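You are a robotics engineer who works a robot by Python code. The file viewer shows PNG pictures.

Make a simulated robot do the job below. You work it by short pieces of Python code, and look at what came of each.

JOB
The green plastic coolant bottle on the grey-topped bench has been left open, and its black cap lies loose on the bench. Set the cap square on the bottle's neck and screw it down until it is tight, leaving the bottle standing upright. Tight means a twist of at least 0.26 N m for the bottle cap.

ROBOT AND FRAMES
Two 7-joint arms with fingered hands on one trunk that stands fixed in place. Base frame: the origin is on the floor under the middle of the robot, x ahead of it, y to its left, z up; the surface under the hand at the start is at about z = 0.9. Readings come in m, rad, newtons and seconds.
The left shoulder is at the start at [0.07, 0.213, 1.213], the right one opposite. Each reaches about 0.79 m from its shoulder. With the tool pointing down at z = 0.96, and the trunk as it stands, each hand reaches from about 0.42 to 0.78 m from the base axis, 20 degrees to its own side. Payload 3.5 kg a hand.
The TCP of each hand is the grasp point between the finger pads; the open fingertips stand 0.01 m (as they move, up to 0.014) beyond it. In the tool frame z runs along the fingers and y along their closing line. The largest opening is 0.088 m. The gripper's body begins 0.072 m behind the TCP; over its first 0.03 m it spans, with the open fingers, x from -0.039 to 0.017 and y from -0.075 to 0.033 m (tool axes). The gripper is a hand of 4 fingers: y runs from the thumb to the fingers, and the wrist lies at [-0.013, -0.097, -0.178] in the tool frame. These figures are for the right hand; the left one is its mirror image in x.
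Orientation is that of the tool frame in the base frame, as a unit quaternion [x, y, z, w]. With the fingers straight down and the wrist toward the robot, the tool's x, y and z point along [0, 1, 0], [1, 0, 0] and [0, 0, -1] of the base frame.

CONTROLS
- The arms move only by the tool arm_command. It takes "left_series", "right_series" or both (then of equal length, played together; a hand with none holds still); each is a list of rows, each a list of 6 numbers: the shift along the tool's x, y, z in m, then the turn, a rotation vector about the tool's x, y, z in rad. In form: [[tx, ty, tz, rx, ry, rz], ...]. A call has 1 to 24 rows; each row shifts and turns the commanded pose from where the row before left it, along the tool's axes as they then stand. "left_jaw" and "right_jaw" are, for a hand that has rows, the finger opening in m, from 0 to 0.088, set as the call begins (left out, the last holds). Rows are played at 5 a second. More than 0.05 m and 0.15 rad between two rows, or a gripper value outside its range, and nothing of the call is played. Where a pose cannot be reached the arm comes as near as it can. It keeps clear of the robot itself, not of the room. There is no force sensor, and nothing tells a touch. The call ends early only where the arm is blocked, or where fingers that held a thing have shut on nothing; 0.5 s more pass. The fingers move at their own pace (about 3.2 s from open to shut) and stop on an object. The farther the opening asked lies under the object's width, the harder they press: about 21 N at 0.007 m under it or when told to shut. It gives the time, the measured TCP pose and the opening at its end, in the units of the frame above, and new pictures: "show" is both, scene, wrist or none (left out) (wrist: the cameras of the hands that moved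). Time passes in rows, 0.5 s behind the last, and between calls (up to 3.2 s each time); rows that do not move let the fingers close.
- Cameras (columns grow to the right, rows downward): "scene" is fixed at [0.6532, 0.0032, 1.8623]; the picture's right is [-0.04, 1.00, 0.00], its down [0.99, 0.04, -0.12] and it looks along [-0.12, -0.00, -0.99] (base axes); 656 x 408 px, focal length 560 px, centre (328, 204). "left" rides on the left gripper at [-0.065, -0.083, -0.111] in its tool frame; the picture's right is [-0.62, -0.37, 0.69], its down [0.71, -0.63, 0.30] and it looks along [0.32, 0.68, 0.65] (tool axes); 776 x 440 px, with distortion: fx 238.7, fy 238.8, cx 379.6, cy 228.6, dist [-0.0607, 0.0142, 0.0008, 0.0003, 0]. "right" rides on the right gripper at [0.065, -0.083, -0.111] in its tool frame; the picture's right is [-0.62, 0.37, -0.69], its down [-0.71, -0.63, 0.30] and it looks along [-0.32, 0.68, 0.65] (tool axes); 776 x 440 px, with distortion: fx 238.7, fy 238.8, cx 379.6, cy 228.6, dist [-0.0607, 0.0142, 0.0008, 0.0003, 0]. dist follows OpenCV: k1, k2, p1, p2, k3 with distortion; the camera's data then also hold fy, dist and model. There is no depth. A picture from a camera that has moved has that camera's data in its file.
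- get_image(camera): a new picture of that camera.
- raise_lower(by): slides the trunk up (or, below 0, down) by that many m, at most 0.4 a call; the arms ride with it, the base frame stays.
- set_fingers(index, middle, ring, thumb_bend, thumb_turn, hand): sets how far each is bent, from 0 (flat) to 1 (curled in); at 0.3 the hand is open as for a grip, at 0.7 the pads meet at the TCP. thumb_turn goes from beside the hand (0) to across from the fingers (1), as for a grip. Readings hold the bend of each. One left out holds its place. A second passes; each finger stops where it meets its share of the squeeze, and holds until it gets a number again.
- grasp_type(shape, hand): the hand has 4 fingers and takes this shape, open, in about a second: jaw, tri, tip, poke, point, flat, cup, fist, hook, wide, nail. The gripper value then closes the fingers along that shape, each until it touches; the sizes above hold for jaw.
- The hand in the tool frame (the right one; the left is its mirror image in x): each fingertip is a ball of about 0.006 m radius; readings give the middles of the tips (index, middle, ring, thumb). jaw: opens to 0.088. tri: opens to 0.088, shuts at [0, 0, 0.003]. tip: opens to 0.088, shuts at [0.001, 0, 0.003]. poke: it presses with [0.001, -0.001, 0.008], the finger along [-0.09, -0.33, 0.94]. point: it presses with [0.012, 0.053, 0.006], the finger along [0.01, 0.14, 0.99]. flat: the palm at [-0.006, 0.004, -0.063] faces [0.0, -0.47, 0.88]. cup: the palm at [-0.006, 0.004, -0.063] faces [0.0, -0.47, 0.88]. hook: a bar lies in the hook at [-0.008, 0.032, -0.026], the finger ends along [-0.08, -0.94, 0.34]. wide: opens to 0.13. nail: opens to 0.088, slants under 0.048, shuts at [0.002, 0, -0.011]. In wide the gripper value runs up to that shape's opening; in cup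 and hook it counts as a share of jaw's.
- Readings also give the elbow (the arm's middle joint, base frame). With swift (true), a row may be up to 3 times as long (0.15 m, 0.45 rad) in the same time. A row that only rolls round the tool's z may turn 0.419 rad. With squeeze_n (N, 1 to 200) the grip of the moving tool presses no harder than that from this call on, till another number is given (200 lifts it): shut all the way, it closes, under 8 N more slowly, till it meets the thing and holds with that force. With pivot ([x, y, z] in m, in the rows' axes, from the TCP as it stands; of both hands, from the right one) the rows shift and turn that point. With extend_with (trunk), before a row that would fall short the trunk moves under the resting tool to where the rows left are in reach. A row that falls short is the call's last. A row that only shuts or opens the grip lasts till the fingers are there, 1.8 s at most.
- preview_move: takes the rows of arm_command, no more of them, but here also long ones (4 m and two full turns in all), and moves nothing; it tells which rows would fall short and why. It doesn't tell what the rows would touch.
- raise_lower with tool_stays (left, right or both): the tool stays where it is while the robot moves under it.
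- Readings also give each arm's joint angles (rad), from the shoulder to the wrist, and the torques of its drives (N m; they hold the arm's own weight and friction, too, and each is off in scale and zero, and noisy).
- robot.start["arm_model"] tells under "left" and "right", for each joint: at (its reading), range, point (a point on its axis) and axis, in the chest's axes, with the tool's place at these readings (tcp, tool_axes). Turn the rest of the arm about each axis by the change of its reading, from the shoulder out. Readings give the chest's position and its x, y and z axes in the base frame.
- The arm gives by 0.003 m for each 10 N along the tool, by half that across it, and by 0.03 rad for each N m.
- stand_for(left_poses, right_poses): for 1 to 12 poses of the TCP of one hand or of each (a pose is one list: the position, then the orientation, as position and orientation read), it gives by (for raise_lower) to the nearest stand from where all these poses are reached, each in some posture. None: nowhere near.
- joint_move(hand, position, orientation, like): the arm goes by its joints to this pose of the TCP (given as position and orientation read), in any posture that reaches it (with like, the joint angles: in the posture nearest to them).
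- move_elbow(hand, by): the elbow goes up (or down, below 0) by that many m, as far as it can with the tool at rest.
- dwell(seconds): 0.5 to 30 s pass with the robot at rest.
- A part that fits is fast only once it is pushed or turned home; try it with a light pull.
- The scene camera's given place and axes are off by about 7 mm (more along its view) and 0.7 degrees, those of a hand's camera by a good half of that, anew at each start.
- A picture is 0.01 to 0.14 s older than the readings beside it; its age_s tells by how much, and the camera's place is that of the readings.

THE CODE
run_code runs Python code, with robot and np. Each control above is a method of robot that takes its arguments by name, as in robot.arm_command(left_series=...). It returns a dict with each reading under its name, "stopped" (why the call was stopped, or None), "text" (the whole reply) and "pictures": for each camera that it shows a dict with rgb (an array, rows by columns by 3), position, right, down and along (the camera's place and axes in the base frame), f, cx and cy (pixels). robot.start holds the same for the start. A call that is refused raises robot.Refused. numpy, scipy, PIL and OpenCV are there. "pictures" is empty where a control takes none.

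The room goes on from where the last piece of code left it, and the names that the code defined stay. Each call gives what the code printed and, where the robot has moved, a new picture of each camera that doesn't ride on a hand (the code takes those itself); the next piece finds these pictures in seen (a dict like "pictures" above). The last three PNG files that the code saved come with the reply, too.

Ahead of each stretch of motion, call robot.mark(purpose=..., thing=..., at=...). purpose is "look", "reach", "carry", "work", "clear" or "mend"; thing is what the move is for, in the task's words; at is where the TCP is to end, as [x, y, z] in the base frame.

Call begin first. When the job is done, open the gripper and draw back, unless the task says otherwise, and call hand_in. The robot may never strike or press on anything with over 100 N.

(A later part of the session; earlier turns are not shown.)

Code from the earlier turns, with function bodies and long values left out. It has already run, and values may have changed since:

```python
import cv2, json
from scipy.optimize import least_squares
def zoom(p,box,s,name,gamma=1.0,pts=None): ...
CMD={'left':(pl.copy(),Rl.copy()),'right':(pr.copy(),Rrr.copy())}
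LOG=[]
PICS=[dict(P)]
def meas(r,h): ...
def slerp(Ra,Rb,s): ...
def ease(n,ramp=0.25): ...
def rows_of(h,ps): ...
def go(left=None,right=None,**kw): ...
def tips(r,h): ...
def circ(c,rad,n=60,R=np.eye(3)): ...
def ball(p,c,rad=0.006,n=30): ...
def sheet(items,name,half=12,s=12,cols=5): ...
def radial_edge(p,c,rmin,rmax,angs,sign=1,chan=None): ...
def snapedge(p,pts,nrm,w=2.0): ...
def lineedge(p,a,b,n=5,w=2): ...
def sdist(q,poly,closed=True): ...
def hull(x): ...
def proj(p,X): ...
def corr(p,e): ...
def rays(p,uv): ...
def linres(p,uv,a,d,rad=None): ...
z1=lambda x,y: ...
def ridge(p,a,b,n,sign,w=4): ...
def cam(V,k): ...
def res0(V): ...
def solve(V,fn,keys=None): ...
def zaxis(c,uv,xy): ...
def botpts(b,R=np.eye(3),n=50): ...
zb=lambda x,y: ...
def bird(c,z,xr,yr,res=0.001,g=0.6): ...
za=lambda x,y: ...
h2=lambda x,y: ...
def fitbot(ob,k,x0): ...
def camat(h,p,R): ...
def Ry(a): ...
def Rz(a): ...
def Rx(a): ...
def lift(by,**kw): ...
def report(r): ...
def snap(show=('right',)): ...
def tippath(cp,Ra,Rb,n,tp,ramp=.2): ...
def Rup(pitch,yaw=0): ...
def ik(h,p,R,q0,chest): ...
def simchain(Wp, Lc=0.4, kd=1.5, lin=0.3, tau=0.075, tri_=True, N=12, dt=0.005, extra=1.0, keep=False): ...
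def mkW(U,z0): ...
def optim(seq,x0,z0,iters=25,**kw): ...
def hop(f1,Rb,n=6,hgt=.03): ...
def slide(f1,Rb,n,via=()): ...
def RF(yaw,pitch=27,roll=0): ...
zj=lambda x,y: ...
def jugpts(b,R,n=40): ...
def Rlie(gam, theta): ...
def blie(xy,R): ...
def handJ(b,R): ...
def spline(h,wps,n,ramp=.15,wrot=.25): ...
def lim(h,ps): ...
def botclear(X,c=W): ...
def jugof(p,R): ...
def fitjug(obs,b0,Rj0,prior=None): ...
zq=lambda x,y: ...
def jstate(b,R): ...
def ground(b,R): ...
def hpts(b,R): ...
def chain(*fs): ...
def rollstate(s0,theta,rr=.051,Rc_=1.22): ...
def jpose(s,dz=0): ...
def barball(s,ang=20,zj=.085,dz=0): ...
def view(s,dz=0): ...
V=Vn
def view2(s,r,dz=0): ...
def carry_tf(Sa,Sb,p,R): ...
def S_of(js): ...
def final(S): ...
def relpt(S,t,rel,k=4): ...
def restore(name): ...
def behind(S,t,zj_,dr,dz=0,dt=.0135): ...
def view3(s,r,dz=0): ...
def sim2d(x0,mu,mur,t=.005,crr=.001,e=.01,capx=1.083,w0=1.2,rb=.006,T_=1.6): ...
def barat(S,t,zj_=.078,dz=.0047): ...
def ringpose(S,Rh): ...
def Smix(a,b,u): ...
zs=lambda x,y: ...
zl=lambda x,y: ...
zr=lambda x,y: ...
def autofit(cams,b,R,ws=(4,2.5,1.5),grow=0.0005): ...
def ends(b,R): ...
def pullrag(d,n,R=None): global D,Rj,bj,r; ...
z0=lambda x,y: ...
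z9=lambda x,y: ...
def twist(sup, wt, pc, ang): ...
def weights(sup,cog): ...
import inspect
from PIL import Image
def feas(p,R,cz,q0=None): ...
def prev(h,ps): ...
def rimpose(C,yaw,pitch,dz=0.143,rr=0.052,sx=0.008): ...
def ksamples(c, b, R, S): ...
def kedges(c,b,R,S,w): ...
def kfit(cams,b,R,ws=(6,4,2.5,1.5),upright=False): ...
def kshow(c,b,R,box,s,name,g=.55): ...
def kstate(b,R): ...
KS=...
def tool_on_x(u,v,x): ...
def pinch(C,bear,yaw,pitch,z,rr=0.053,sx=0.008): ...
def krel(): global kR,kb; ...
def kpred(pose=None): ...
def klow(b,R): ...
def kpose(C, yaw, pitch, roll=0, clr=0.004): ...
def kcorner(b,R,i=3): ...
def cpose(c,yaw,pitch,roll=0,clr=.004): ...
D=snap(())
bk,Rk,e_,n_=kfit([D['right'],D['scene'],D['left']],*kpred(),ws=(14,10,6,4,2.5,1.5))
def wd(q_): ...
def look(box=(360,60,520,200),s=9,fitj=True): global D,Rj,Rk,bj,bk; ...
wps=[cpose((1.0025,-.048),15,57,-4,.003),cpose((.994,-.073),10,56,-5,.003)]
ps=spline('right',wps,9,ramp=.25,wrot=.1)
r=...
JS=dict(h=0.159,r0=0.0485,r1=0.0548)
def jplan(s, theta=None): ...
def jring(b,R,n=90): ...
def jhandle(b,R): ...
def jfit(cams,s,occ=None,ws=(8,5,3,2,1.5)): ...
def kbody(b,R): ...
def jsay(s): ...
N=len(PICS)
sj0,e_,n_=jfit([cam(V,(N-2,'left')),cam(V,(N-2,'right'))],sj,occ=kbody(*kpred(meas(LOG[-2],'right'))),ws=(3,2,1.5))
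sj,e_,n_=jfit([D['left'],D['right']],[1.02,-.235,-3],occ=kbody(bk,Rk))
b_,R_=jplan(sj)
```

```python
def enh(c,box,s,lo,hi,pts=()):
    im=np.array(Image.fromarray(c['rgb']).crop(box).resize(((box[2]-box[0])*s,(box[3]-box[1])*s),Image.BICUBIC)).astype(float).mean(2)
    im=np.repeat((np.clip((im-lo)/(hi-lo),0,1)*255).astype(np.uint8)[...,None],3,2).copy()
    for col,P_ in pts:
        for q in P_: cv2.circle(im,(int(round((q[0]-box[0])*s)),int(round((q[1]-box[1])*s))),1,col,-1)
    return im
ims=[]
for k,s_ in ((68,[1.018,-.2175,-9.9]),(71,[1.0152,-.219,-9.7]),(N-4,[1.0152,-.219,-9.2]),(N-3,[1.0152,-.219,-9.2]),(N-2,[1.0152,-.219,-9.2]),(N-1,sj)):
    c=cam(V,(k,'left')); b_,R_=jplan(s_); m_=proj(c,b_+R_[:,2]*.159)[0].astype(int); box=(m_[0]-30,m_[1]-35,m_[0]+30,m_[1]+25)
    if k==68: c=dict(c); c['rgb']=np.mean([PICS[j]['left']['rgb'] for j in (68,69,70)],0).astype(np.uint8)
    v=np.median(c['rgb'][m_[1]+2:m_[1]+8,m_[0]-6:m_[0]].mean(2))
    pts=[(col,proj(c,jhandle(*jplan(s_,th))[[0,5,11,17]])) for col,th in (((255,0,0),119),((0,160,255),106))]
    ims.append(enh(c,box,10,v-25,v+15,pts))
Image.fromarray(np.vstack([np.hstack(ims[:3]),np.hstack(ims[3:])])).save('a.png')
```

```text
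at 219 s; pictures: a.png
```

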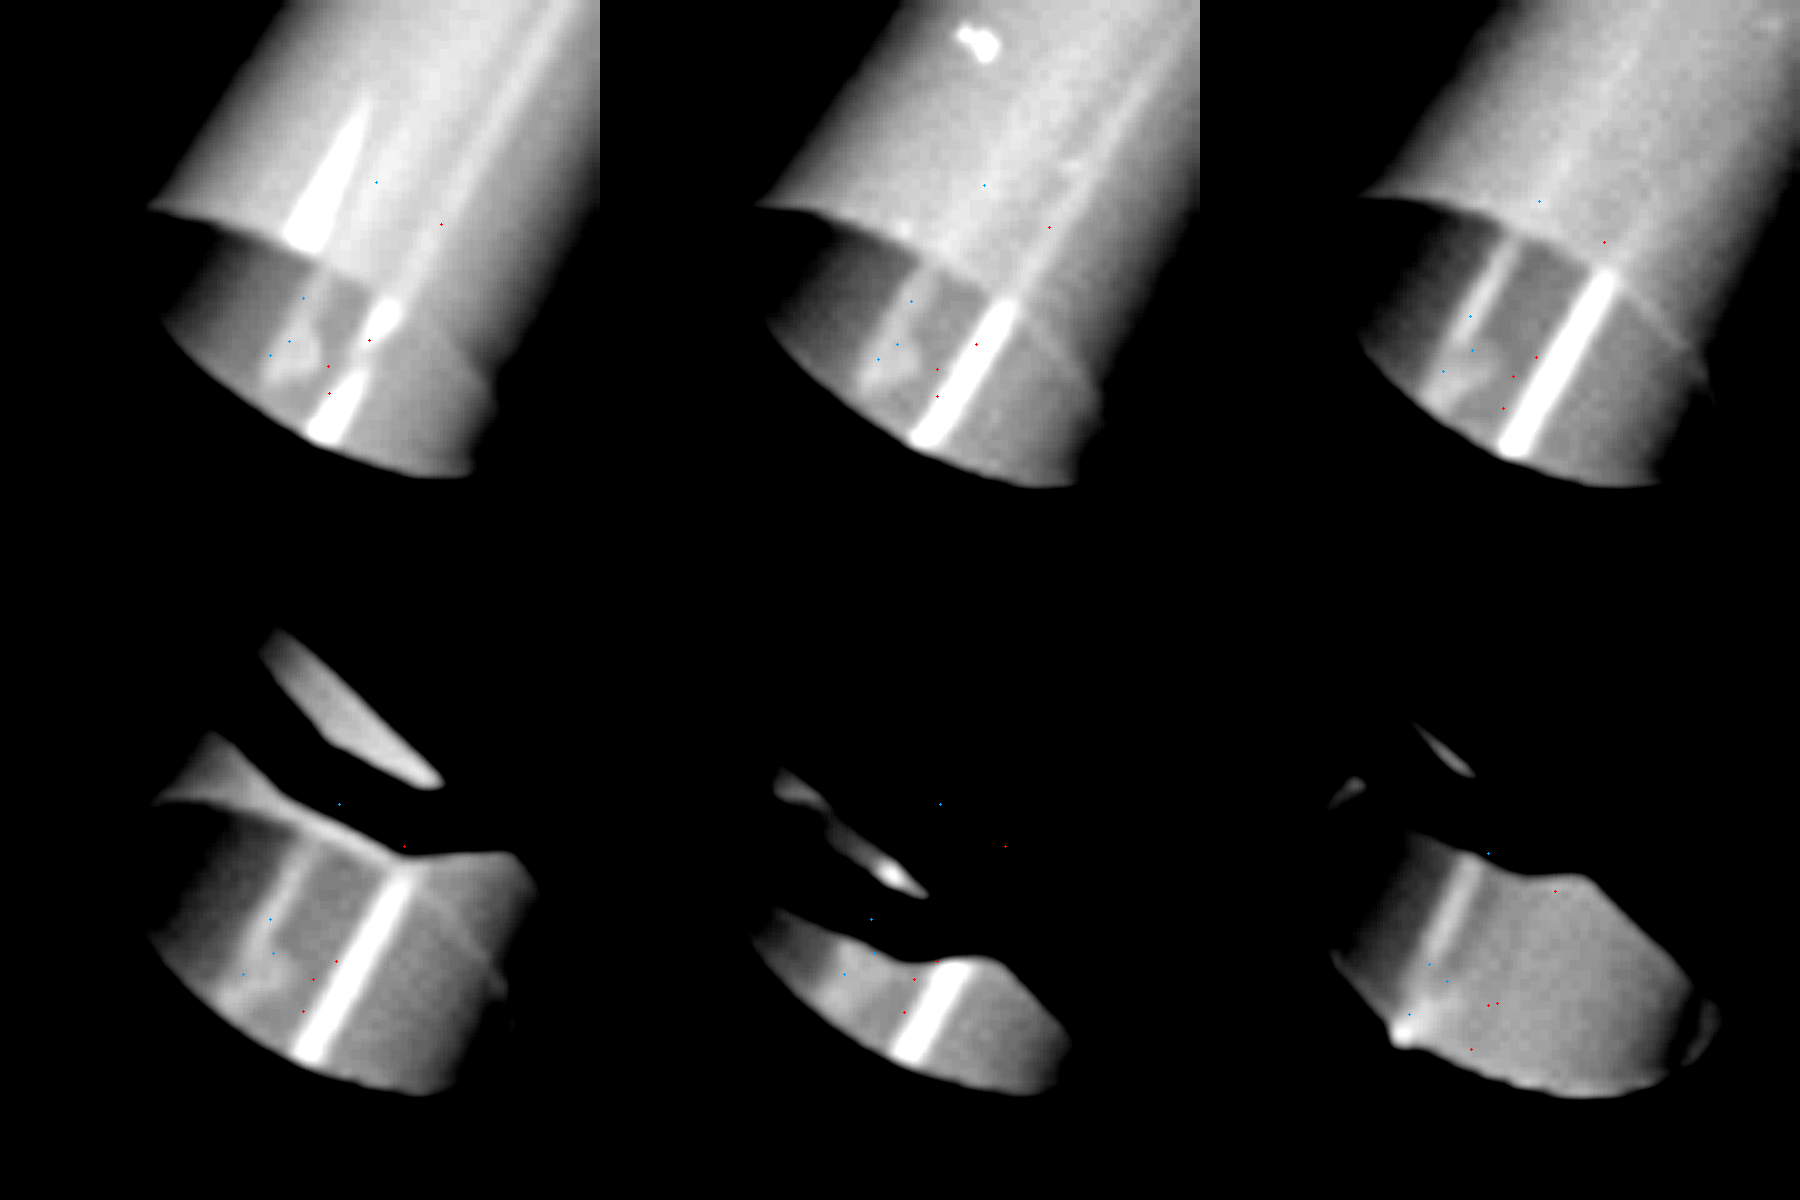

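```python
def sweep(L,loc,yaw,pitch,roll,dz=0,n=8,rate=330):
    # move the handle corner L along a curve, 'loc' deg from the clear jug's own x axis
    p0,Ra=CMD['right']; c=kcorner(*kpred((p0,Ra)),4); tp=Ra.T@(c-p0); pts=[c]
    for i in range(4):
        a=np.radians(sj[2]+rate*L*(i+.5)/4+loc); pts.append(pts[-1]+np.array([np.cos(a)*L/4,np.sin(a)*L/4,dz/4]))
    pts=np.array(pts); Rb=RF(yaw,pitch,roll); out=[]
    for s in ease(n,.25):
        R=slerp(Ra,Rb,s); out.append((np.array([np.interp(s*4,range(5),pts[:,k]) for k in range(3)])-R@tp,R))
    return out
def jlook(guess):
    global D,bk,Rk,sj
    D=snap(())
    bk,Rk,e_,n_=kfit([D['right'],D['scene'],D['left']],*kpred(),ws=(8,6,4,2.5,1.5)); print('black',kstate(bk,Rk),kcorner(bk,Rk,4).round(4),'pred',kcorner(*kpred(),4).round(4),e_,n_,round(klow(bk,Rk),4))
    sj,e_,n_=jfit([D['left'],D['right']],guess,occ=kbody(bk,Rk)); print('clear',jsay(sj),e_,n_)
    b_,R_=jplan(sj,107); c_=Rz(-sj[2])@(kcorner(bk,Rk,4)-b_-R_[:,2]*JS['h']); print('corner in mouth frame',c_.round(4))
    m_=proj(D['left'],b_+R_[:,2]*.159)[0].astype(int); P_=np.vstack([jring(b_,R_,40),jhandle(b_,R_)[::3]])
    zoom(D['left'],(m_[0]-60,m_[1]-70,m_[0]+70,m_[1]+50),10,'l.png',.5,proj(D['left'],P_))
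    zoom(D['right'],(160,140,480,440),3,'r.png',.55,proj(D['right'],P_))
def jguess(L,loc):
    k=np.interp(-loc,[124,133,140,148,157,162],[1,.75,.58,.37,.11,0]); return sj+np.r_[(Rz(sj[2]+165*L)@np.array([.3*k*k+.03*k,-.58*k,0]))[:2]*L,330*L]
ps=sweep(.035,-148,8,55,-6,dz=0.0)
print(lim('right',ps),prev('right',ps),kstate(*kpred(ps[-1])),klow(*kpred(ps[-1])))
if 'every' in prev('right',ps):
    robot.mark(purpose='mend',thing='clear jug, to fetch the black cap',at=ps[-1][0].tolist())
    r=go(right=ps); print(jsay(jguess(.035,-148))); jlook(jguess(.035,-148))
```

```text
(np.float64(0.005), np.float64(0.007)) every row is in reach
 ('base', array([ 0.8878, -0.0954,  0.9146]), 'yaw -2.7 bottom-away 7.9 top-left 7.1') 0.004084889612925968
t 222.0 stopped None chest [0.006, 0.0008, 1.0704]
right [ 0.8117 -0.0673  1.0432] err mm [-0.6  0.5 -2.3] rot [ 0.0042 -0.0011 -0.0017] w 0.0064 bend [0.61, 0.7, 0.67, 0.7, 1.0]
   tips [[0.0051, 0.0168, 0.0029], [-0.0099, 0.0072, 0.0033], [-0.0237, 0.0097, -0.0001], [-0.0006, -0.0047, 0.0019]]
   q [2.056, -0.147, 0.157, 0.965, 0.065, 0.531, -0.141] tau [19.57, 2.02, 0.6, -7.72, -0.07, 1.94, -0.07]
('base', array([ 1.0257, -0.2386]), 'gam 8.9', 'mouth', array([ 1.0011, -0.0816]), 'near rim', array([ 0.947 , -0.0901]))
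black ('base', array([ 0.8893, -0.0944,  0.9141]), 'yaw -2.5 bottom-away 8.5 top-left 6.5') [ 0.9663 -0.0923  0.9741] pred [ 0.9649 -0.0926  0.9715] 0.19 [14, 6, 61] 0.0036
clear ('base', array([ 1.028 , -0.2355]), 'gam -0.2', 'mouth', array([ 1.0285, -0.0766]), 'near rim', array([ 0.9737, -0.0765])) 0.19 [76, 35]
corner in mouth frame [-0.0621 -0.0159  0.0185]
at 222 s; pictures: scene, l.png, r.png
```

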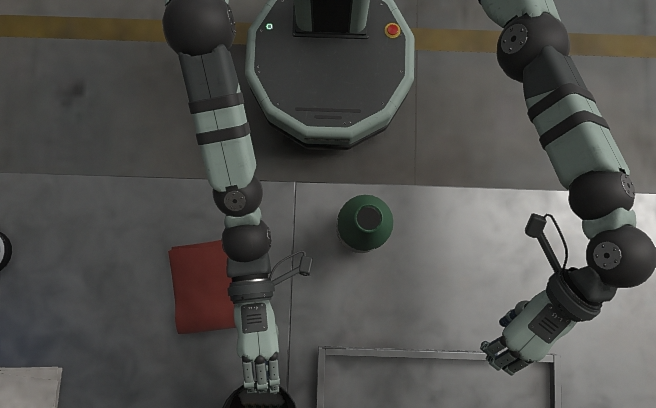

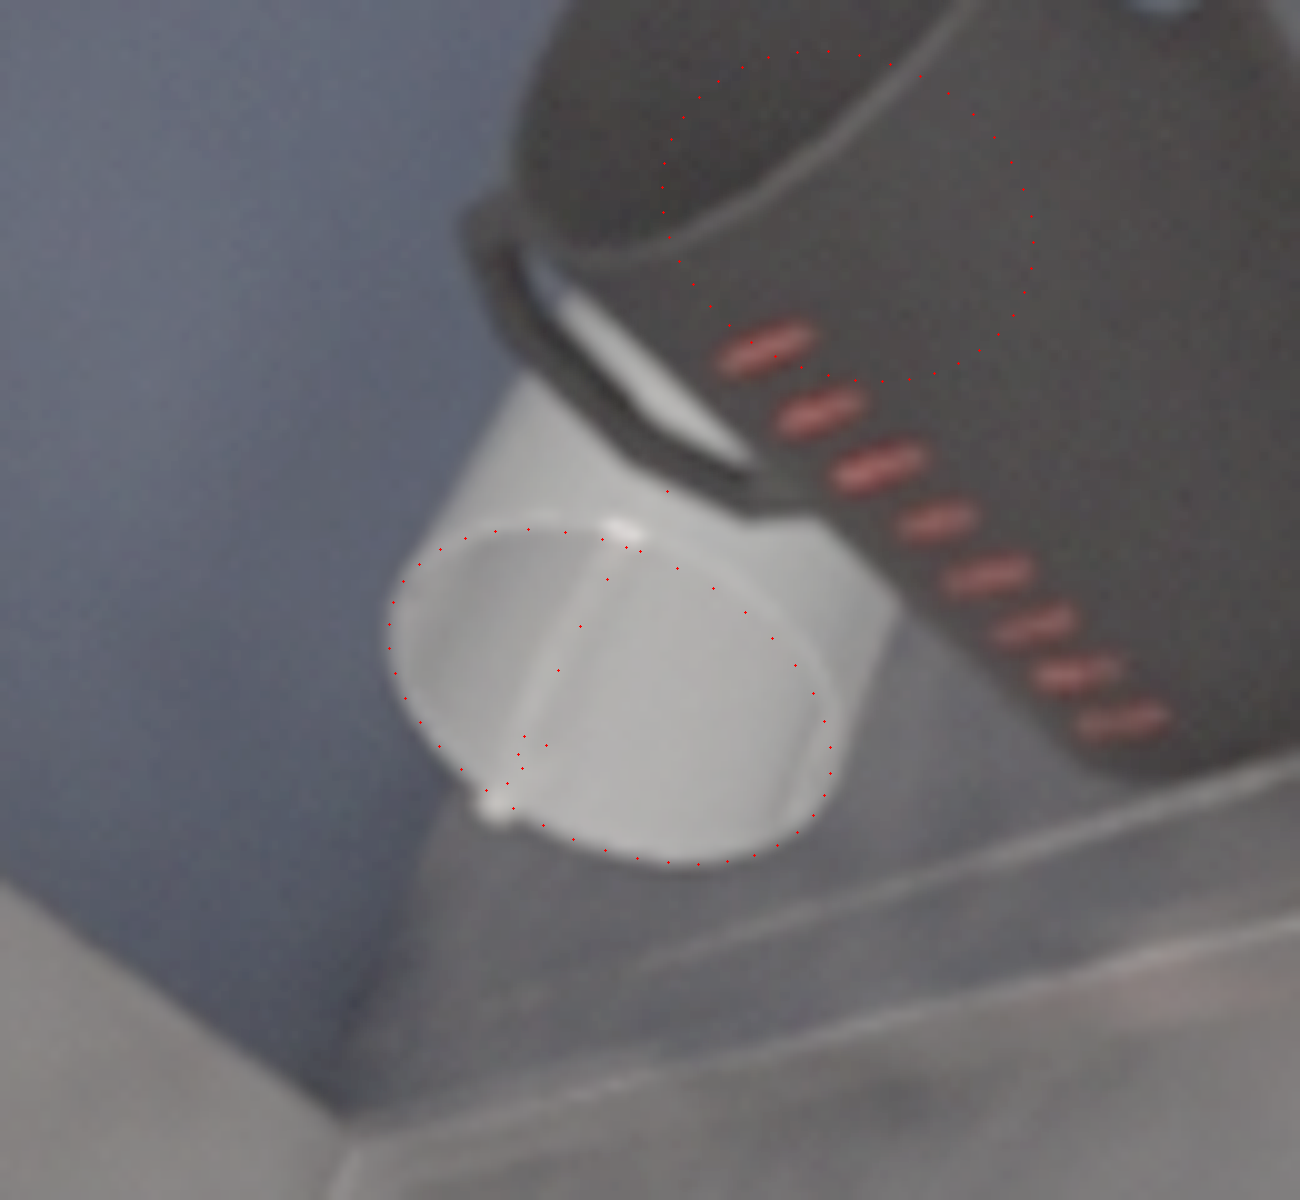

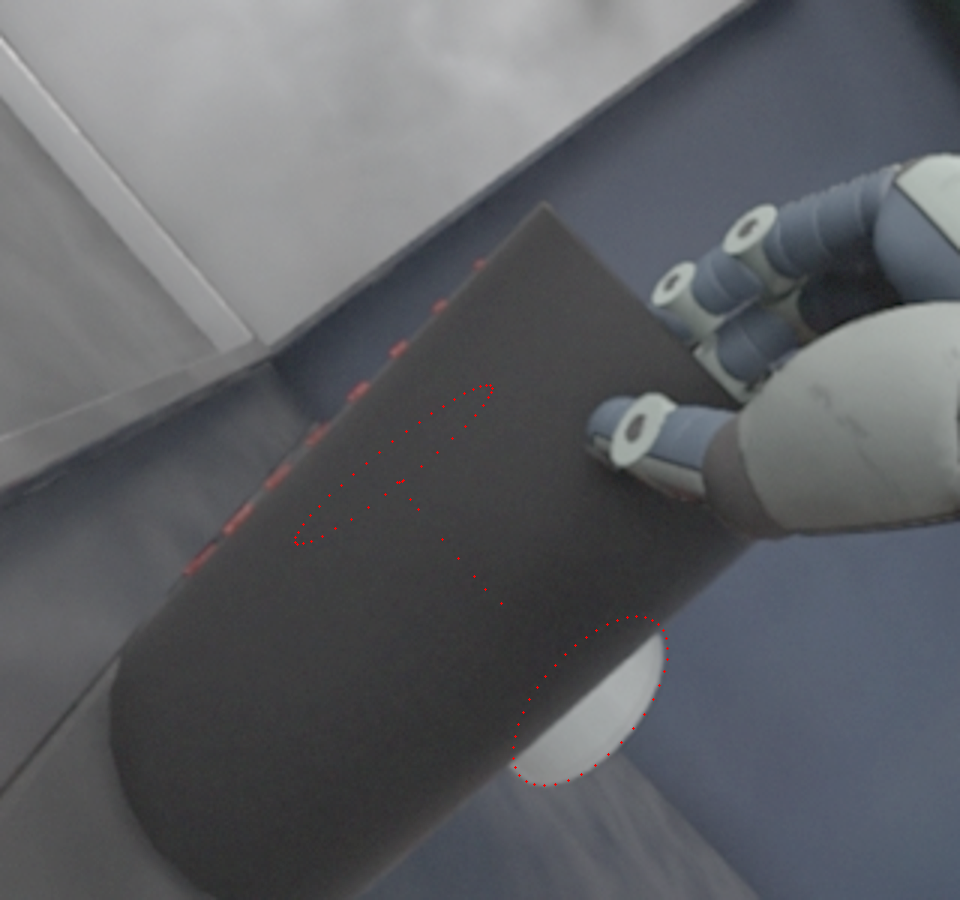

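```python
N=len(PICS); print(N)
# pictures: N-5 (black jug far off), N-4, N-3 (before contact), N-2 (after step 1), N-1 (after step 2)
ims=[]
for k in (N-5,N-3,N-2,N-1):
    c=cam(V,(k,'left')); print(k,c['position'].round(4),c['along'].round(4))
    im=zoom(c,(380,95,480,180),9,None,.6)
    for u in range(380,480,10): im[:, (u-380)*9]=(255,255,0) if u%50==0 else (90,90,0)
    for v in range(100,180,10): im[(v-95)*9]=(255,255,0) if v%50==0 else (90,90,0)
    ims.append(im)
Image.fromarray(np.vstack([np.hstack(ims[:2]),np.hstack(ims[2:])])).save('a.png')
ims=[]
for k in (N-4,N-3,N-2,N-1):
    c=cam(V,(k,'right')); P_=jring(*jplan([1.0155,-.2185,-9.3]))[90:]; q=proj(c,P_); m_=q.mean(0).astype(int)
    ims.append(zoom(c,(m_[0]-50,m_[1]-45,m_[0]+50,m_[1]+45),8,None,.6,q))
Image.fromarray(np.vstack([np.hstack(ims[:2]),np.hstack(ims[2:])])).save('b.png')
```

```text
85
80 [0.5989 0.256  1.1858] [ 0.8599 -0.2329 -0.4543]
82 [0.6004 0.258  1.1858] [ 0.8605 -0.2324 -0.4533]
83 [0.6005 0.258  1.1857] [ 0.8605 -0.2324 -0.4534]
84 [0.6005 0.258  1.1856] [ 0.8604 -0.2323 -0.4535]
at 222 s; pictures: a.png, b.png
```

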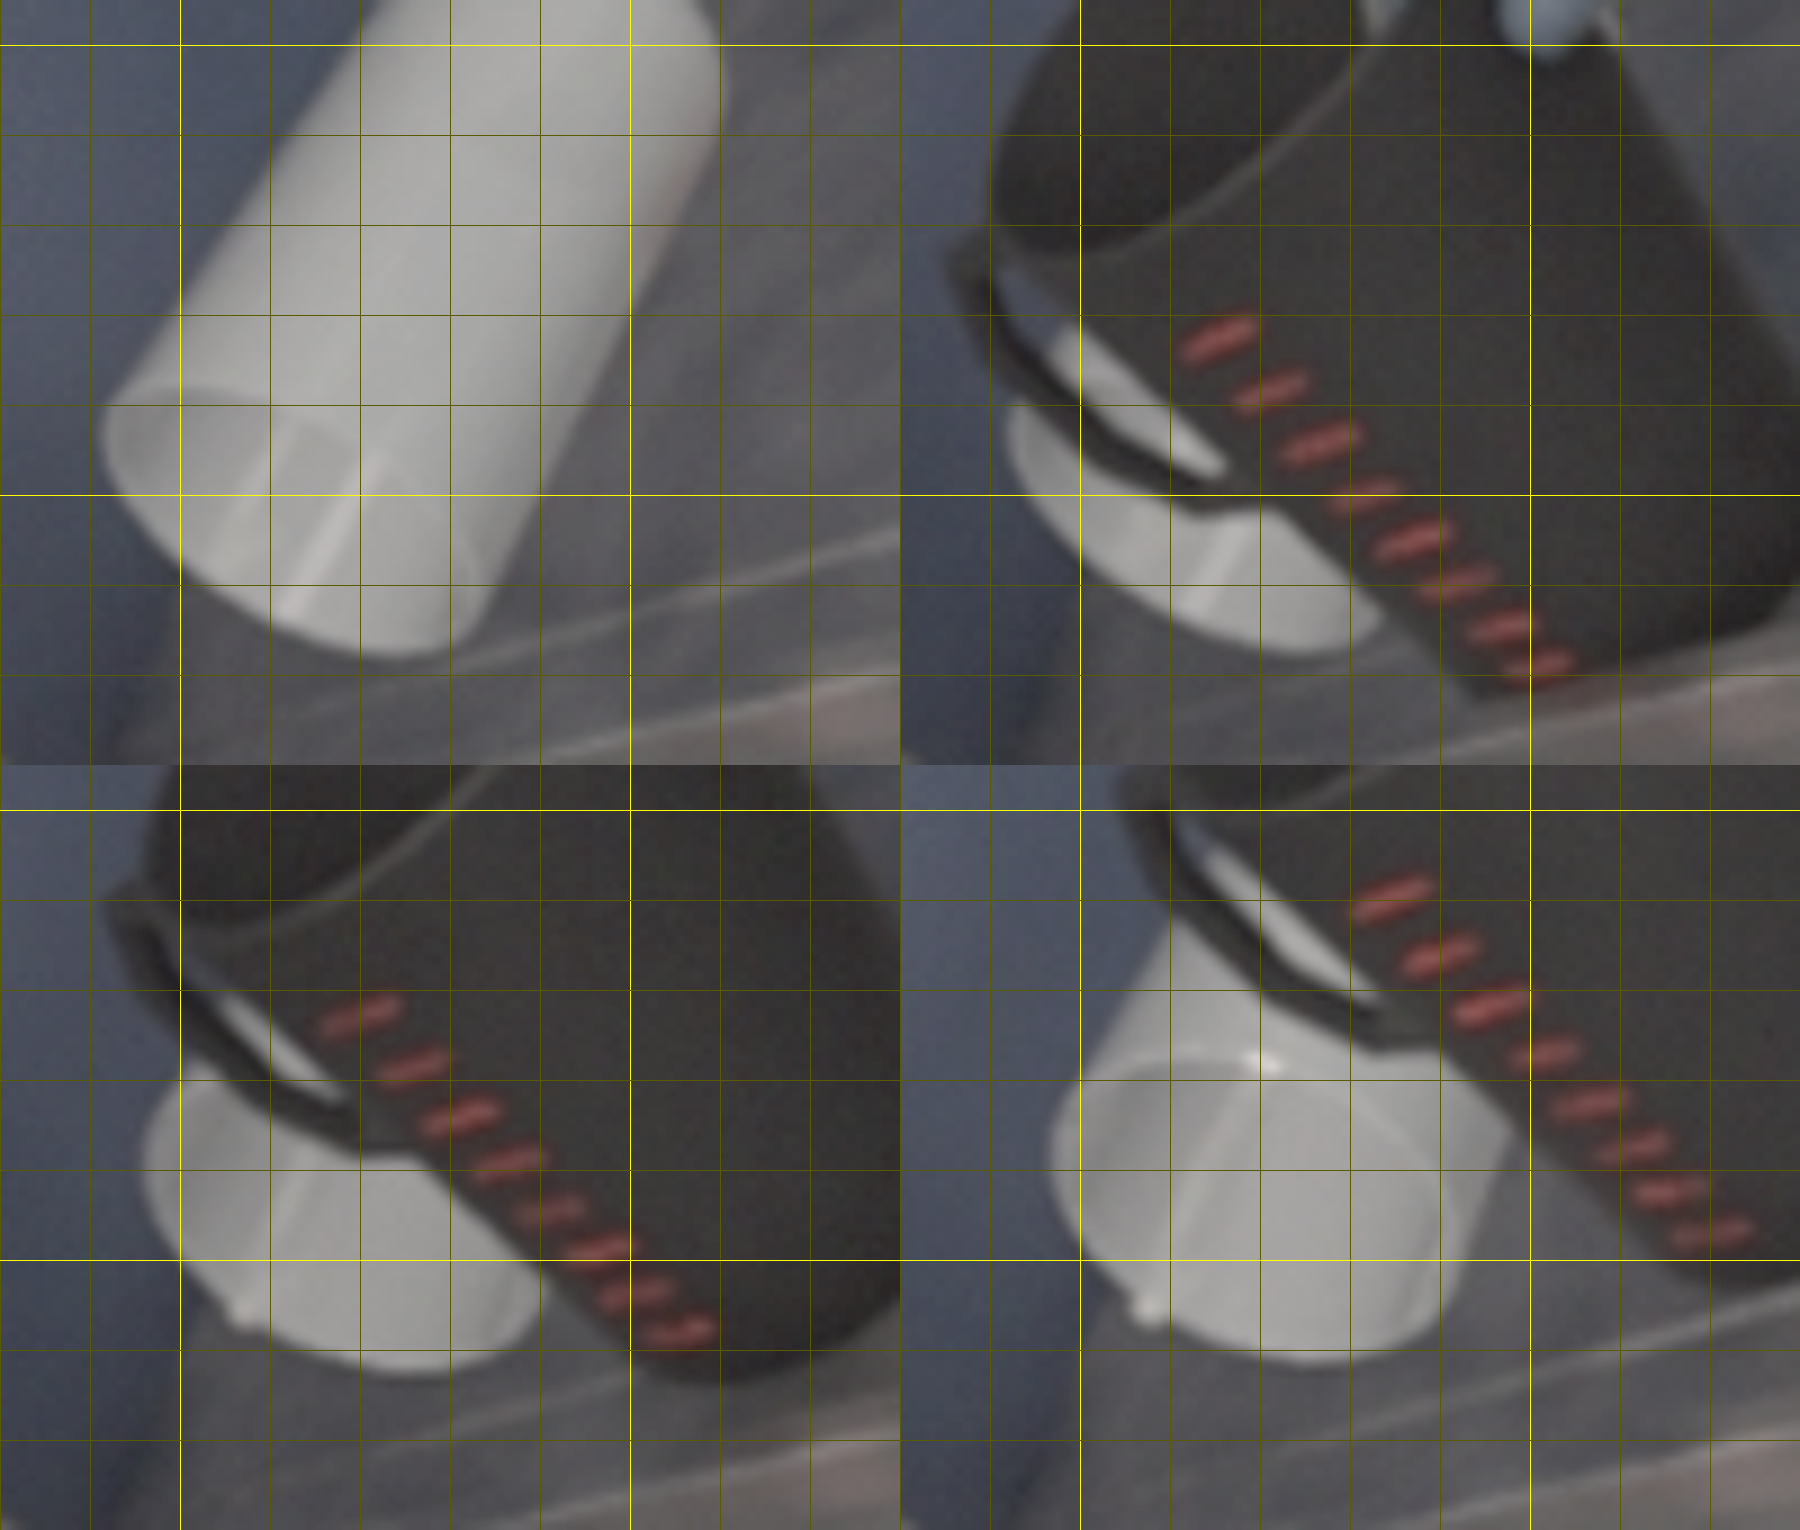

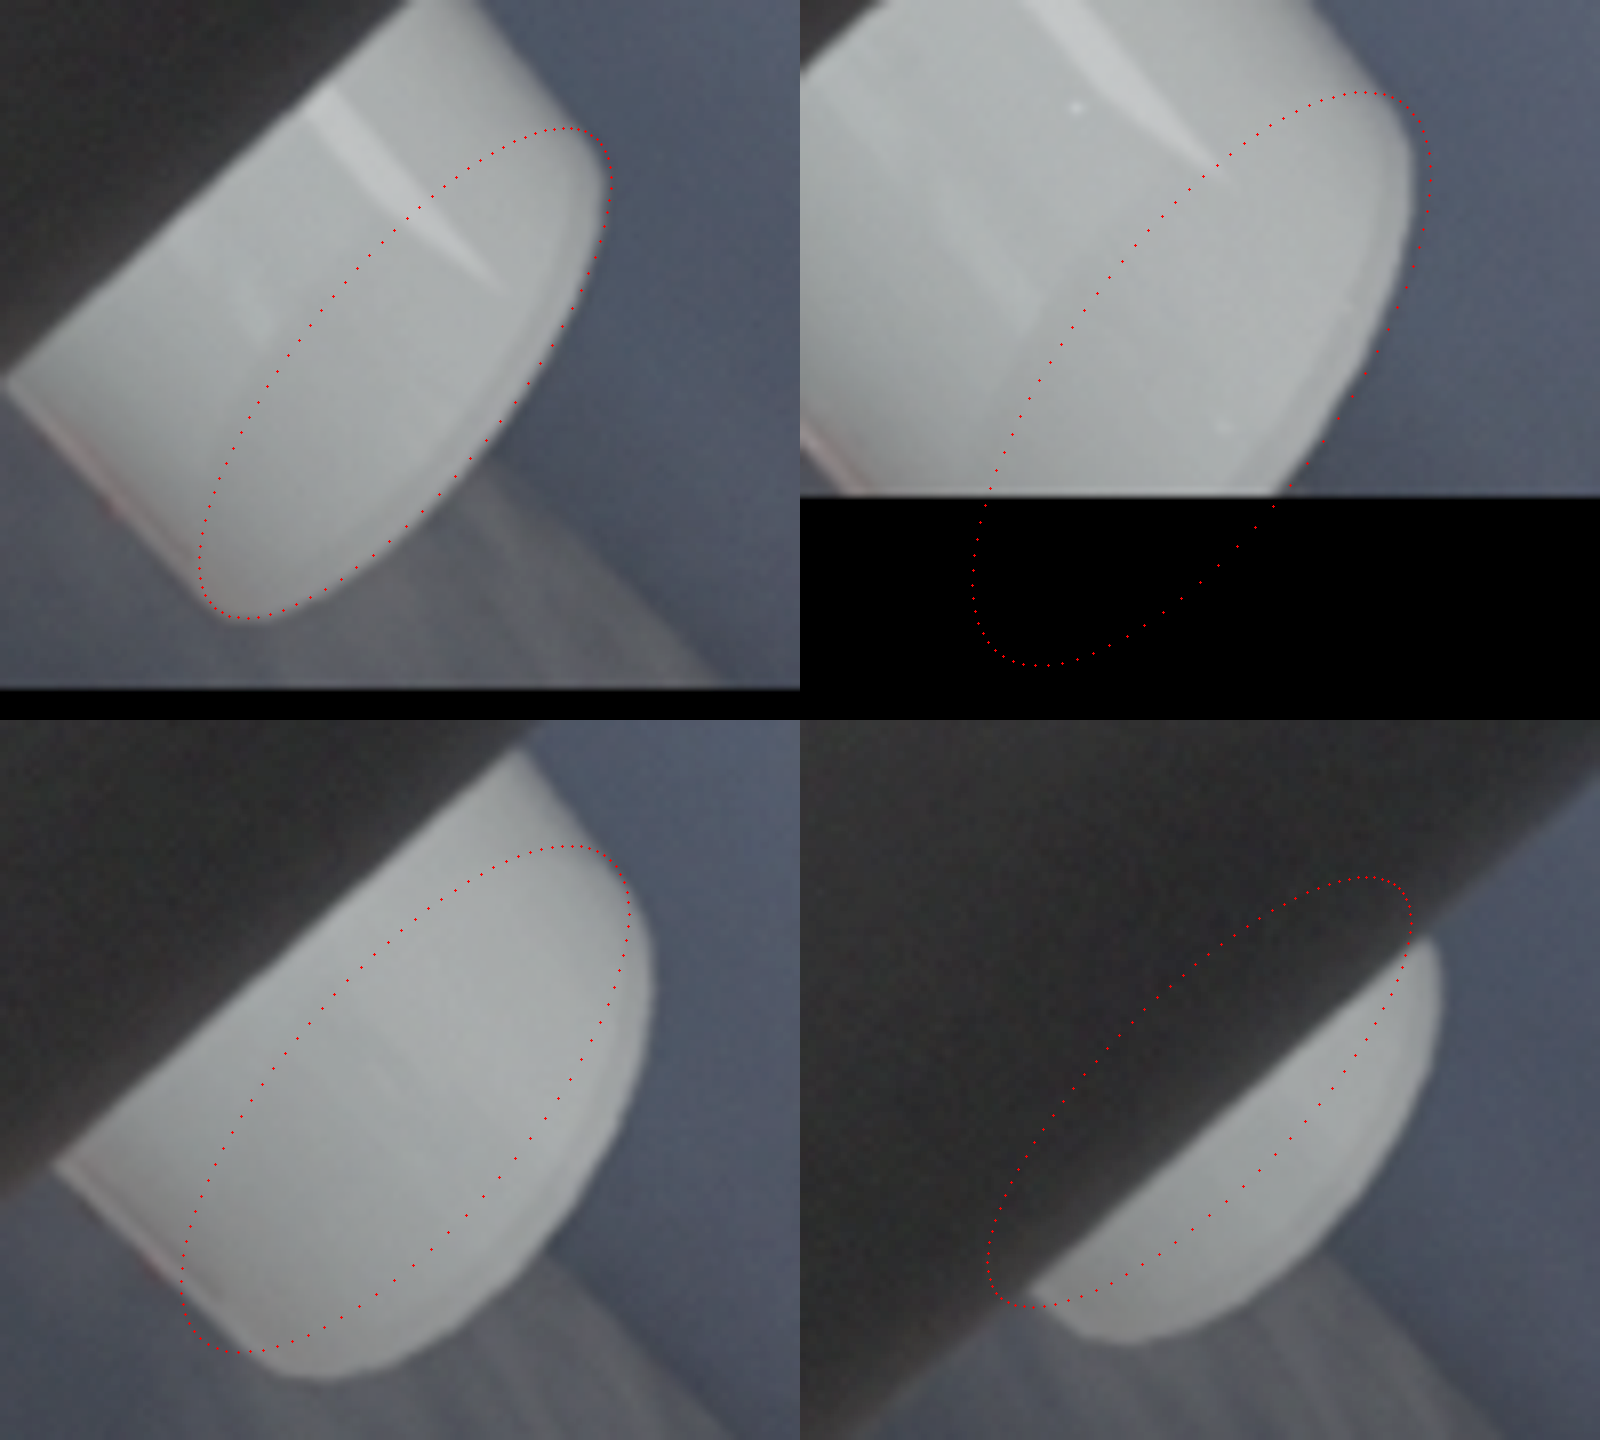

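```python
H3=np.c_[KS['H'][:,0],np.zeros(6),KS['H'][:,1]]; HP=np.vstack([np.linspace(H3[i],H3[i+1],80) for i in range(5)])
aa=np.radians(np.arange(-40,130,.4)); RIM=np.c_[-.054*np.cos(aa),0*aa,.054*np.sin(aa)]   # mouth frame: x far, y out of the mouth, z up
from scipy.spatial.distance import cdist
def hookinfo(eng,dl,rho,th,clr=.003):
    R=Rz(-dl)@Rx(-rho)@Ry(-th); b=np.zeros(3); b[2]=clr-.0548-circ(b,KS['r0'],60,R)[:,2].min(); c=b+R@H3[4]; b[0]+=-.054+eng-c[0]; b[1]+=.03-c[1]
    body=np.vstack([circ(R[:,2]*z,KS['r0']+.007*z/.157,90,R) for z in np.linspace(0,.157,30)])
    for it in range(60):
        d=cdist(b+HP@R.T,RIM); m_=d.min()
        if m_<.00655 or b[1]+(R@H3[4])[1]<-.04: break
        b[1]-=max(m_-.0065,5e-5)
    i,j=np.unravel_index(d.argmin(),d.shape); n=RIM[j]-(b+R@HP[i]); n/=np.linalg.norm(n)
    B=b+body; rr=np.hypot(B[:,0],B[:,2])-(.0548+.04*np.minimum(B[:,1],0)); cl=np.where(B[:,1]<0,rr,np.hypot(rr,B[:,1])).min()
    return dict(hook=round(np.degrees(np.arctan2(-n[0],-n[1]))),up=round(np.degrees(np.arcsin(n[2]))),seg=int(i//80),e=round(np.degrees(aa[j])),depth=round(-(b+R@H3[4])[1]*1000,1),z=round(.9556+(b+R@H3[4])[2],3),body=round(cl*1000))
for rho,th in ((7,8),(15,6),(22,4),(22,0),(28,0)):
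    for eng in (.015,.025):
        print('rho',rho,'th',th,'eng',eng)
        for dl in (0,15,30,45,60): print('   dl',dl,{k:float(v) for k,v in hookinfo(eng,dl,rho,th).items()})
```

```text
rho 7 th 8 eng 0.015
   dl 0 {'hook': -3.0, 'up': 1.0, 'seg': 4.0, 'e': 11.0, 'depth': -7.2, 'z': 0.972, 'body': 17.0}
   dl 15 {'hook': 5.0, 'up': 9.0, 'seg': 2.0, 'e': 54.0, 'depth': -5.1, 'z': 0.972, 'body': 19.0}
   dl 30 {'hook': 5.0, 'up': 9.0, 'seg': 2.0, 'e': 54.0, 'depth': -7.0, 'z': 0.972, 'body': 24.0}
   dl 45 {'hook': 7.0, 'up': 9.0, 'seg': 2.0, 'e': 53.0, 'depth': -9.0, 'z': 0.972, 'body': 29.0}
   dl 60 {'hook': 9.0, 'up': 10.0, 'seg': 2.0, 'e': 51.0, 'depth': -10.9, 'z': 0.972, 'body': 35.0}
rho 7 th 8 eng 0.025
   dl 0 {'hook': -4.0, 'up': 0.0, 'seg': 4.0, 'e': 6.0, 'depth': -7.8, 'z': 0.972, 'body': 8.0}
   dl 15 {'hook': 5.0, 'up': 9.0, 'seg': 2.0, 'e': 65.0, 'depth': -4.2, 'z': 0.972, 'body': 10.0}
   dl 30 {'hook': 5.0, 'up': 11.0, 'seg': 2.0, 'e': 66.0, 'depth': -6.0, 'z': 0.972, 'body': 15.0}
   dl 45 {'hook': 3.0, 'up': 11.0, 'seg': 2.0, 'e': 66.0, 'depth': -7.9, 'z': 0.972, 'body': 23.0}
   dl 60 {'hook': 7.0, 'up': 11.0, 'seg': 2.0, 'e': 64.0, 'depth': -9.8, 'z': 0.972, 'body': 31.0}
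rho 15 th 6 eng 0.015
   dl 0 {'hook': -6.0, 'up': -1.0, 'seg': 4.0, 'e': 12.0, 'depth': -7.8, 'z': 0.972, 'body': 18.0}
   dl 15 {'hook': 12.0, 'up': 2.0, 'seg': 4.0, 'e': 13.0, 'depth': -4.3, 'z': 0.972, 'body': 20.0}
   dl 30 {'hook': 10.0, 'up': 15.0, 'seg': 2.0, 'e': 56.0, 'depth': -3.8, 'z': 0.972, 'body': 22.0}
   dl 45 {'hook': 13.0, 'up': 15.0, 'seg': 2.0, 'e': 56.0, 'depth': -6.4, 'z': 0.972, 'body': 27.0}
   dl 60 {'hook': 11.0, 'up': 14.0, 'seg': 2.0, 'e': 56.0, 'depth': -9.3, 'z': 0.972, 'body': 34.0}
rho 15 th 6 eng 0.025
   dl 0 {'hook': -5.0, 'up': -1.0, 'seg': 4.0, 'e': 8.0, 'depth': -8.8, 'z': 0.972, 'body': 8.0}
   dl 15 {'hook': 11.0, 'up': 1.0, 'seg': 4.0, 'e': 9.0, 'depth': -2.5, 'z': 0.972, 'body': 10.0}
   dl 30 {'hook': 6.0, 'up': 17.0, 'seg': 2.0, 'e': 69.0, 'depth': -2.3, 'z': 0.972, 'body': 13.0}
   dl 45 {'hook': 6.0, 'up': 15.0, 'seg': 2.0, 'e': 70.0, 'depth': -5.1, 'z': 0.972, 'body': 20.0}
   dl 60 {'hook': 5.0, 'up': 15.0, 'seg': 2.0, 'e': 70.0, 'depth': -8.0, 'z': 0.972, 'body': 29.0}
rho 22 th 4 eng 0.015
   dl 0 {'hook': -9.0, 'up': -1.0, 'seg': 4.0, 'e': 13.0, 'depth': -8.2, 'z': 0.972, 'body': 19.0}
   dl 15 {'hook': 9.0, 'up': 3.0, 'seg': 4.0, 'e': 14.0, 'depth': -4.7, 'z': 0.972, 'body': 20.0}
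   dl 30 {'hook': 26.0, 'up': 6.0, 'seg': 4.0, 'e': 15.0, 'depth': -1.4, 'z': 0.972, 'body': 21.0}
   dl 45 {'hook': 13.0, 'up': 21.0, 'seg': 2.0, 'e': 61.0, 'depth': -3.8, 'z': 0.972, 'body': 26.0}
   dl 60 {'hook': 10.0, 'up': 16.0, 'seg': 2.0, 'e': 62.0, 'depth': -7.5, 'z': 0.972, 'body': 33.0}
rho 22 th 4 eng 0.025
   dl 0 {'hook': -6.0, 'up': 0.0, 'seg': 4.0, 'e': 10.0, 'depth': -9.5, 'z': 0.972, 'body': 9.0}
   dl 15 {'hook': 9.0, 'up': 2.0, 'seg': 4.0, 'e': 10.0, 'depth': -3.2, 'z': 0.972, 'body': 10.0}
   dl 30 {'hook': 9.0, 'up': 22.0, 'seg': 2.0, 'e': 72.0, 'depth': 1.4, 'z': 0.972, 'body': 11.0}
   dl 45 {'hook': 7.0, 'up': 19.0, 'seg': 2.0, 'e': 74.0, 'depth': -2.2, 'z': 0.972, 'body': 18.0}
   dl 60 {'hook': 6.0, 'up': 16.0, 'seg': 2.0, 'e': 75.0, 'depth': -6.3, 'z': 0.972, 'body': 28.0}
rho 22 th 0 eng 0.015
   dl 0 {'hook': -5.0, 'up': 1.0, 'seg': 4.0, 'e': 8.0, 'depth': -7.9, 'z': 0.966, 'body': 20.0}
   dl 15 {'hook': 8.0, 'up': 1.0, 'seg': 4.0, 'e': 8.0, 'depth': -4.1, 'z': 0.966, 'body': 21.0}
   dl 30 {'hook': 25.0, 'up': 3.0, 'seg': 4.0, 'e': 9.0, 'depth': -0.6, 'z': 0.966, 'body': 22.0}
   dl 45 {'hook': 8.0, 'up': 17.0, 'seg': 2.0, 'e': 66.0, 'depth': -3.2, 'z': 0.966, 'body': 27.0}
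   dl 60 {'hook': 8.0, 'up': 14.0, 'seg': 2.0, 'e': 66.0, 'depth': -7.9, 'z': 0.966, 'body': 35.0}
rho 22 th 0 eng 0.025
   dl 0 {'hook': -6.0, 'up': -1.0, 'seg': 4.0, 'e': 5.0, 'depth': -8.8, 'z': 0.966, 'body': 10.0}
   dl 15 {'hook': 12.0, 'up': 2.0, 'seg': 4.0, 'e': 6.0, 'depth': -2.4, 'z': 0.966, 'body': 11.0}
   dl 30 {'hook': 4.0, 'up': 21.0, 'seg': 2.0, 'e': 77.0, 'depth': 2.4, 'z': 0.966, 'body': 12.0}
   dl 45 {'hook': 4.0, 'up': 16.0, 'seg': 2.0, 'e': 79.0, 'depth': -2.2, 'z': 0.966, 'body': 20.0}
   dl 60 {'hook': 2.0, 'up': 13.0, 'seg': 2.0, 'e': 80.0, 'depth': -7.2, 'z': 0.966, 'body': 31.0}
rho 28 th 0 eng 0.015
   dl 0 {'hook': -8.0, 'up': -2.0, 'seg': 4.0, 'e': 10.0, 'depth': -8.2, 'z': 0.969, 'body': 20.0}
   dl 15 {'hook': 7.0, 'up': 1.0, 'seg': 4.0, 'e': 11.0, 'depth': -4.5, 'z': 0.969, 'body': 21.0}
   dl 30 {'hook': 22.0, 'up': 6.0, 'seg': 4.0, 'e': 12.0, 'depth': -1.1, 'z': 0.969, 'body': 22.0}
   dl 45 {'hook': 9.0, 'up': 24.0, 'seg': 2.0, 'e': 69.0, 'depth': -0.4, 'z': 0.969, 'body': 25.0}
   dl 60 {'hook': 7.0, 'up': 17.0, 'seg': 2.0, 'e': 70.0, 'depth': -5.8, 'z': 0.969, 'body': 33.0}
rho 28 th 0 eng 0.025
   dl 0 {'hook': -9.0, 'up': -2.0, 'seg': 4.0, 'e': 8.0, 'depth': -9.4, 'z': 0.969, 'body': 10.0}
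   dl 15 {'hook': 7.0, 'up': 2.0, 'seg': 4.0, 'e': 9.0, 'depth': -3.0, 'z': 0.969, 'body': 12.0}
   dl 30 {'hook': 22.0, 'up': 5.0, 'seg': 4.0, 'e': 9.0, 'depth': 3.4, 'z': 0.969, 'body': 12.0}
   dl 45 {'hook': 2.0, 'up': 20.0, 'seg': 2.0, 'e': 82.0, 'depth': 0.7, 'z': 0.969, 'body': 18.0}
   dl 60 {'hook': 3.0, 'up': 17.0, 'seg': 2.0, 'e': 83.0, 'depth': -5.1, 'z': 0.969, 'body': 29.0}
at 222 s; pictures: none, as the robot has not moved
```

```python
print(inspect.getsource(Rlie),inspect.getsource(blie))
JT=dict(t=0.8,z=0.9522)
def jplan(s,theta=None):
    t=np.radians(JT['t']); g=Rz(s[2]); z=g@np.array([0,np.cos(t),np.sin(t)]); f_=g[:,0]; up=np.cross(f_,z)
    th=np.radians(107 if theta is None else theta); x=np.cos(th)*up+np.sin(th)*f_
    return np.array([s[0],s[1],JT['z']-.08*z[2]]),np.array([x,np.cross(z,x),z]).T
JS=dict(h=0.160,r0=0.0478,r1=0.0548)
cs=[cam(V,(k,c)) for k,c in ((80,'left'),(80,'right'),(71,'left'),(71,'right'),(72,'left'),(72,'right'),(79,'right'))]
for t in (0,.8,1.6,2.4):
    for z in (.950,.9515,.953):
        JT=dict(t=t,z=z); s_,e_,n_=jfit(cs,[1.0152,-.219,-9.7],ws=(3,2,1.5)); print(t,z,s_.round(4),jsay(s_)[4],e_)
```

```text
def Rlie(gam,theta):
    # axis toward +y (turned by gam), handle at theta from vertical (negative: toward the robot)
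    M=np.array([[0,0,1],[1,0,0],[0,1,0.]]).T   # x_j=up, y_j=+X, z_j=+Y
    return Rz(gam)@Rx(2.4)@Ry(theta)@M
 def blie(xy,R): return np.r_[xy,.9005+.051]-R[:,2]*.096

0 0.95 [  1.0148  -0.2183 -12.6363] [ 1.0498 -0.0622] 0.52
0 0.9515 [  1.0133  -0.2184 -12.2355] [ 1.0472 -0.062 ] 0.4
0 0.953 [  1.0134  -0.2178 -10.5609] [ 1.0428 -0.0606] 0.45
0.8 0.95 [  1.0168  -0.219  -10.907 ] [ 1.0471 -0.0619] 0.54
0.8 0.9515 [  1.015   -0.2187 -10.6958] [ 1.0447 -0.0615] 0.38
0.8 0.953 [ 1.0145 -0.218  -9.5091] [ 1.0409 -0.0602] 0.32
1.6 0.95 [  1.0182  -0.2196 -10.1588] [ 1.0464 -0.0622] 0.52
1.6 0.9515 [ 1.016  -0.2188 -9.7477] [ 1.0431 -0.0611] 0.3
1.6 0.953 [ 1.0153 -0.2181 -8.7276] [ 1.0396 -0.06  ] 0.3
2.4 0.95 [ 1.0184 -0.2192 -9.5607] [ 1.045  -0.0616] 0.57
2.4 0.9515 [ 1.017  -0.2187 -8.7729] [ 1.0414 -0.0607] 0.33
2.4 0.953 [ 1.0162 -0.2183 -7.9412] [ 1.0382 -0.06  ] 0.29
at 222 s; pictures: none, as the robot has not moved
```

```python
JT=dict(t=2.0,z=0.9513); JS=dict(h=0.160,r0=0.0475,r1=0.0543)
L_=[l for l in LOG if l.get('time_s') in (214.1,216.1,219.2,222.0)]
for k,l,g in zip((81,82,83,84),L_,([1.017,-.2187,-9.2],[1.017,-.2187,-9.2],[1.024,-.233,-3],[1.028,-.236,-1])):
    b_,R_=kpred(meas(l,'right')); s_,e_,n_=jfit([cam(V,(k,'left')),cam(V,(k,'right'))],g,occ=kbody(b_,R_),ws=(4,2.5,1.5)); print(k,jsay(s_),e_,n_,kcorner(b_,R_,4).round(4))
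sj=s_
for roll in (-6,-14,-20):
  for pit in (52,56,60):
    for yw in (12,8,4,0):
        q_=cpose((.99,-.07),yw,pit,roll,.003); x=.99+.594-wd(q_); print(roll,pit,yw,'xmax %.4f z %.4f'%(x,kcorner(*kpred(q_),4)[2]),kstate(*kpred(q_))[2])
```

```text
81 ('base', array([ 1.0121, -0.2182]), 'gam -10.6', 'mouth', array([ 1.0416, -0.061 ]), 'near rim', array([ 0.9882, -0.051 ])) 0.35 [59, 58] [ 0.9716 -0.0501  0.976 ]
82 ('base', array([ 1.0117, -0.2143]), 'gam -8.4', 'mouth', array([ 1.0352, -0.0562]), 'near rim', array([ 0.9815, -0.0482])) 0.2 [39, 42] [ 1.0008 -0.0378  0.9747]
83 ('base', array([ 1.0232, -0.2327]), 'gam -3.9', 'mouth', array([ 1.0341, -0.0732]), 'near rim', array([ 0.98  , -0.0695])) 0.35 [52, 55] [ 0.9932 -0.0734  0.9733]
84 ('base', array([ 1.0287, -0.2374]), 'gam -1.0', 'mouth', array([ 1.0316, -0.0775]), 'near rim', array([ 0.9773, -0.0766])) 0.27 [75, 35] [ 0.9649 -0.0926  0.9715]
-6 52 12 xmax 0.9980 z 0.9673 yaw 1.0 bottom-away 5.0 top-left 7.7
-6 52 8 xmax 0.9946 z 0.9673 yaw -3.0 bottom-away 5.0 top-left 7.7
-6 52 4 xmax 0.9886 z 0.9673 yaw -7.0 bottom-away 5.0 top-left 7.7
-6 52 0 xmax 0.9801 z 0.9673 yaw -11.0 bottom-away 5.0 top-left 7.7
-6 56 12 xmax 1.0053 z 0.9745 yaw 1.3 bottom-away 8.9 top-left 7.0
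-6 56 8 xmax 1.0022 z 0.9745 yaw -2.7 bottom-away 8.9 top-left 7.0
-6 56 4 xmax 0.9964 z 0.9745 yaw -6.7 bottom-away 8.9 top-left 7.0
-6 56 0 xmax 0.9879 z 0.9745 yaw -10.7 bottom-away 8.9 top-left 7.0
-6 60 12 xmax 1.0104 z 0.9820 yaw 1.6 bottom-away 12.8 top-left 6.2
-6 60 8 xmax 1.0076 z 0.9820 yaw -2.4 bottom-away 12.8 top-left 6.2
-6 60 4 xmax 1.0019 z 0.9820 yaw -6.4 bottom-away 12.8 top-left 6.2
-6 60 0 xmax 0.9936 z 0.9820 yaw -10.4 bottom-away 12.8 top-left 6.2
-14 52 12 xmax 0.9982 z 0.9743 yaw 1.8 bottom-away 6.3 top-left 15.6
-14 52 8 xmax 0.9931 z 0.9743 yaw -2.2 bottom-away 6.3 top-left 15.6
-14 52 4 xmax 0.9854 z 0.9743 yaw -6.2 bottom-away 6.3 top-left 15.6
-14 52 0 xmax 0.9753 z 0.9743 yaw -10.2 bottom-away 6.3 top-left 15.6
-14 56 12 xmax 1.0056 z 0.9806 yaw 2.7 bottom-away 10.0 top-left 14.9
-14 56 8 xmax 1.0011 z 0.9806 yaw -1.3 bottom-away 10.0 top-left 14.9
-14 56 4 xmax 0.9939 z 0.9806 yaw -5.3 bottom-away 10.0 top-left 14.9
-14 56 0 xmax 0.9842 z 0.9806 yaw -9.3 bottom-away 10.0 top-left 14.9
-14 60 12 xmax 1.0106 z 0.9871 yaw 3.5 bottom-away 13.7 top-left 14.3
-14 60 8 xmax 1.0068 z 0.9871 yaw -0.5 bottom-away 13.7 top-left 14.3
-14 60 4 xmax 1.0002 z 0.9871 yaw -4.5 bottom-away 13.7 top-left 14.3
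-14 60 0 xmax 0.9910 z 0.9871 yaw -8.5 bottom-away 13.7 top-left 14.3
-20 52 12 xmax 0.9981 z 0.9788 yaw 2.5 bottom-away 7.0 top-left 21.6
-20 52 8 xmax 0.9918 z 0.9788 yaw -1.5 bottom-away 7.0 top-left 21.6
-20 52 4 xmax 0.9829 z 0.9788 yaw -5.5 bottom-away 7.0 top-left 21.6
-20 52 0 xmax 0.9717 z 0.9788 yaw -9.5 bottom-away 7.0 top-left 21.6
-20 56 12 xmax 1.0055 z 0.9846 yaw 3.8 bottom-away 10.5 top-left 21.0
-20 56 8 xmax 1.0001 z 0.9846 yaw -0.2 bottom-away 10.5 top-left 21.0
-20 56 4 xmax 0.9920 z 0.9846 yaw -4.2 bottom-away 10.5 top-left 21.0
-20 56 0 xmax 0.9814 z 0.9846 yaw -8.2 bottom-away 10.5 top-left 21.0
-20 60 12 xmax 1.0107 z 0.9906 yaw 5.1 bottom-away 14.0 top-left 20.5
-20 60 8 xmax 1.0061 z 0.9906 yaw 1.1 bottom-away 14.0 top-left 20.5
-20 60 4 xmax 0.9989 z 0.9906 yaw -2.9 bottom-away 14.0 top-left 20.5
-20 60 0 xmax 0.9890 z 0.9906 yaw -6.9 bottom-away 14.0 top-left 20.5
at 222 s; pictures: none, as the robot has not moved
```

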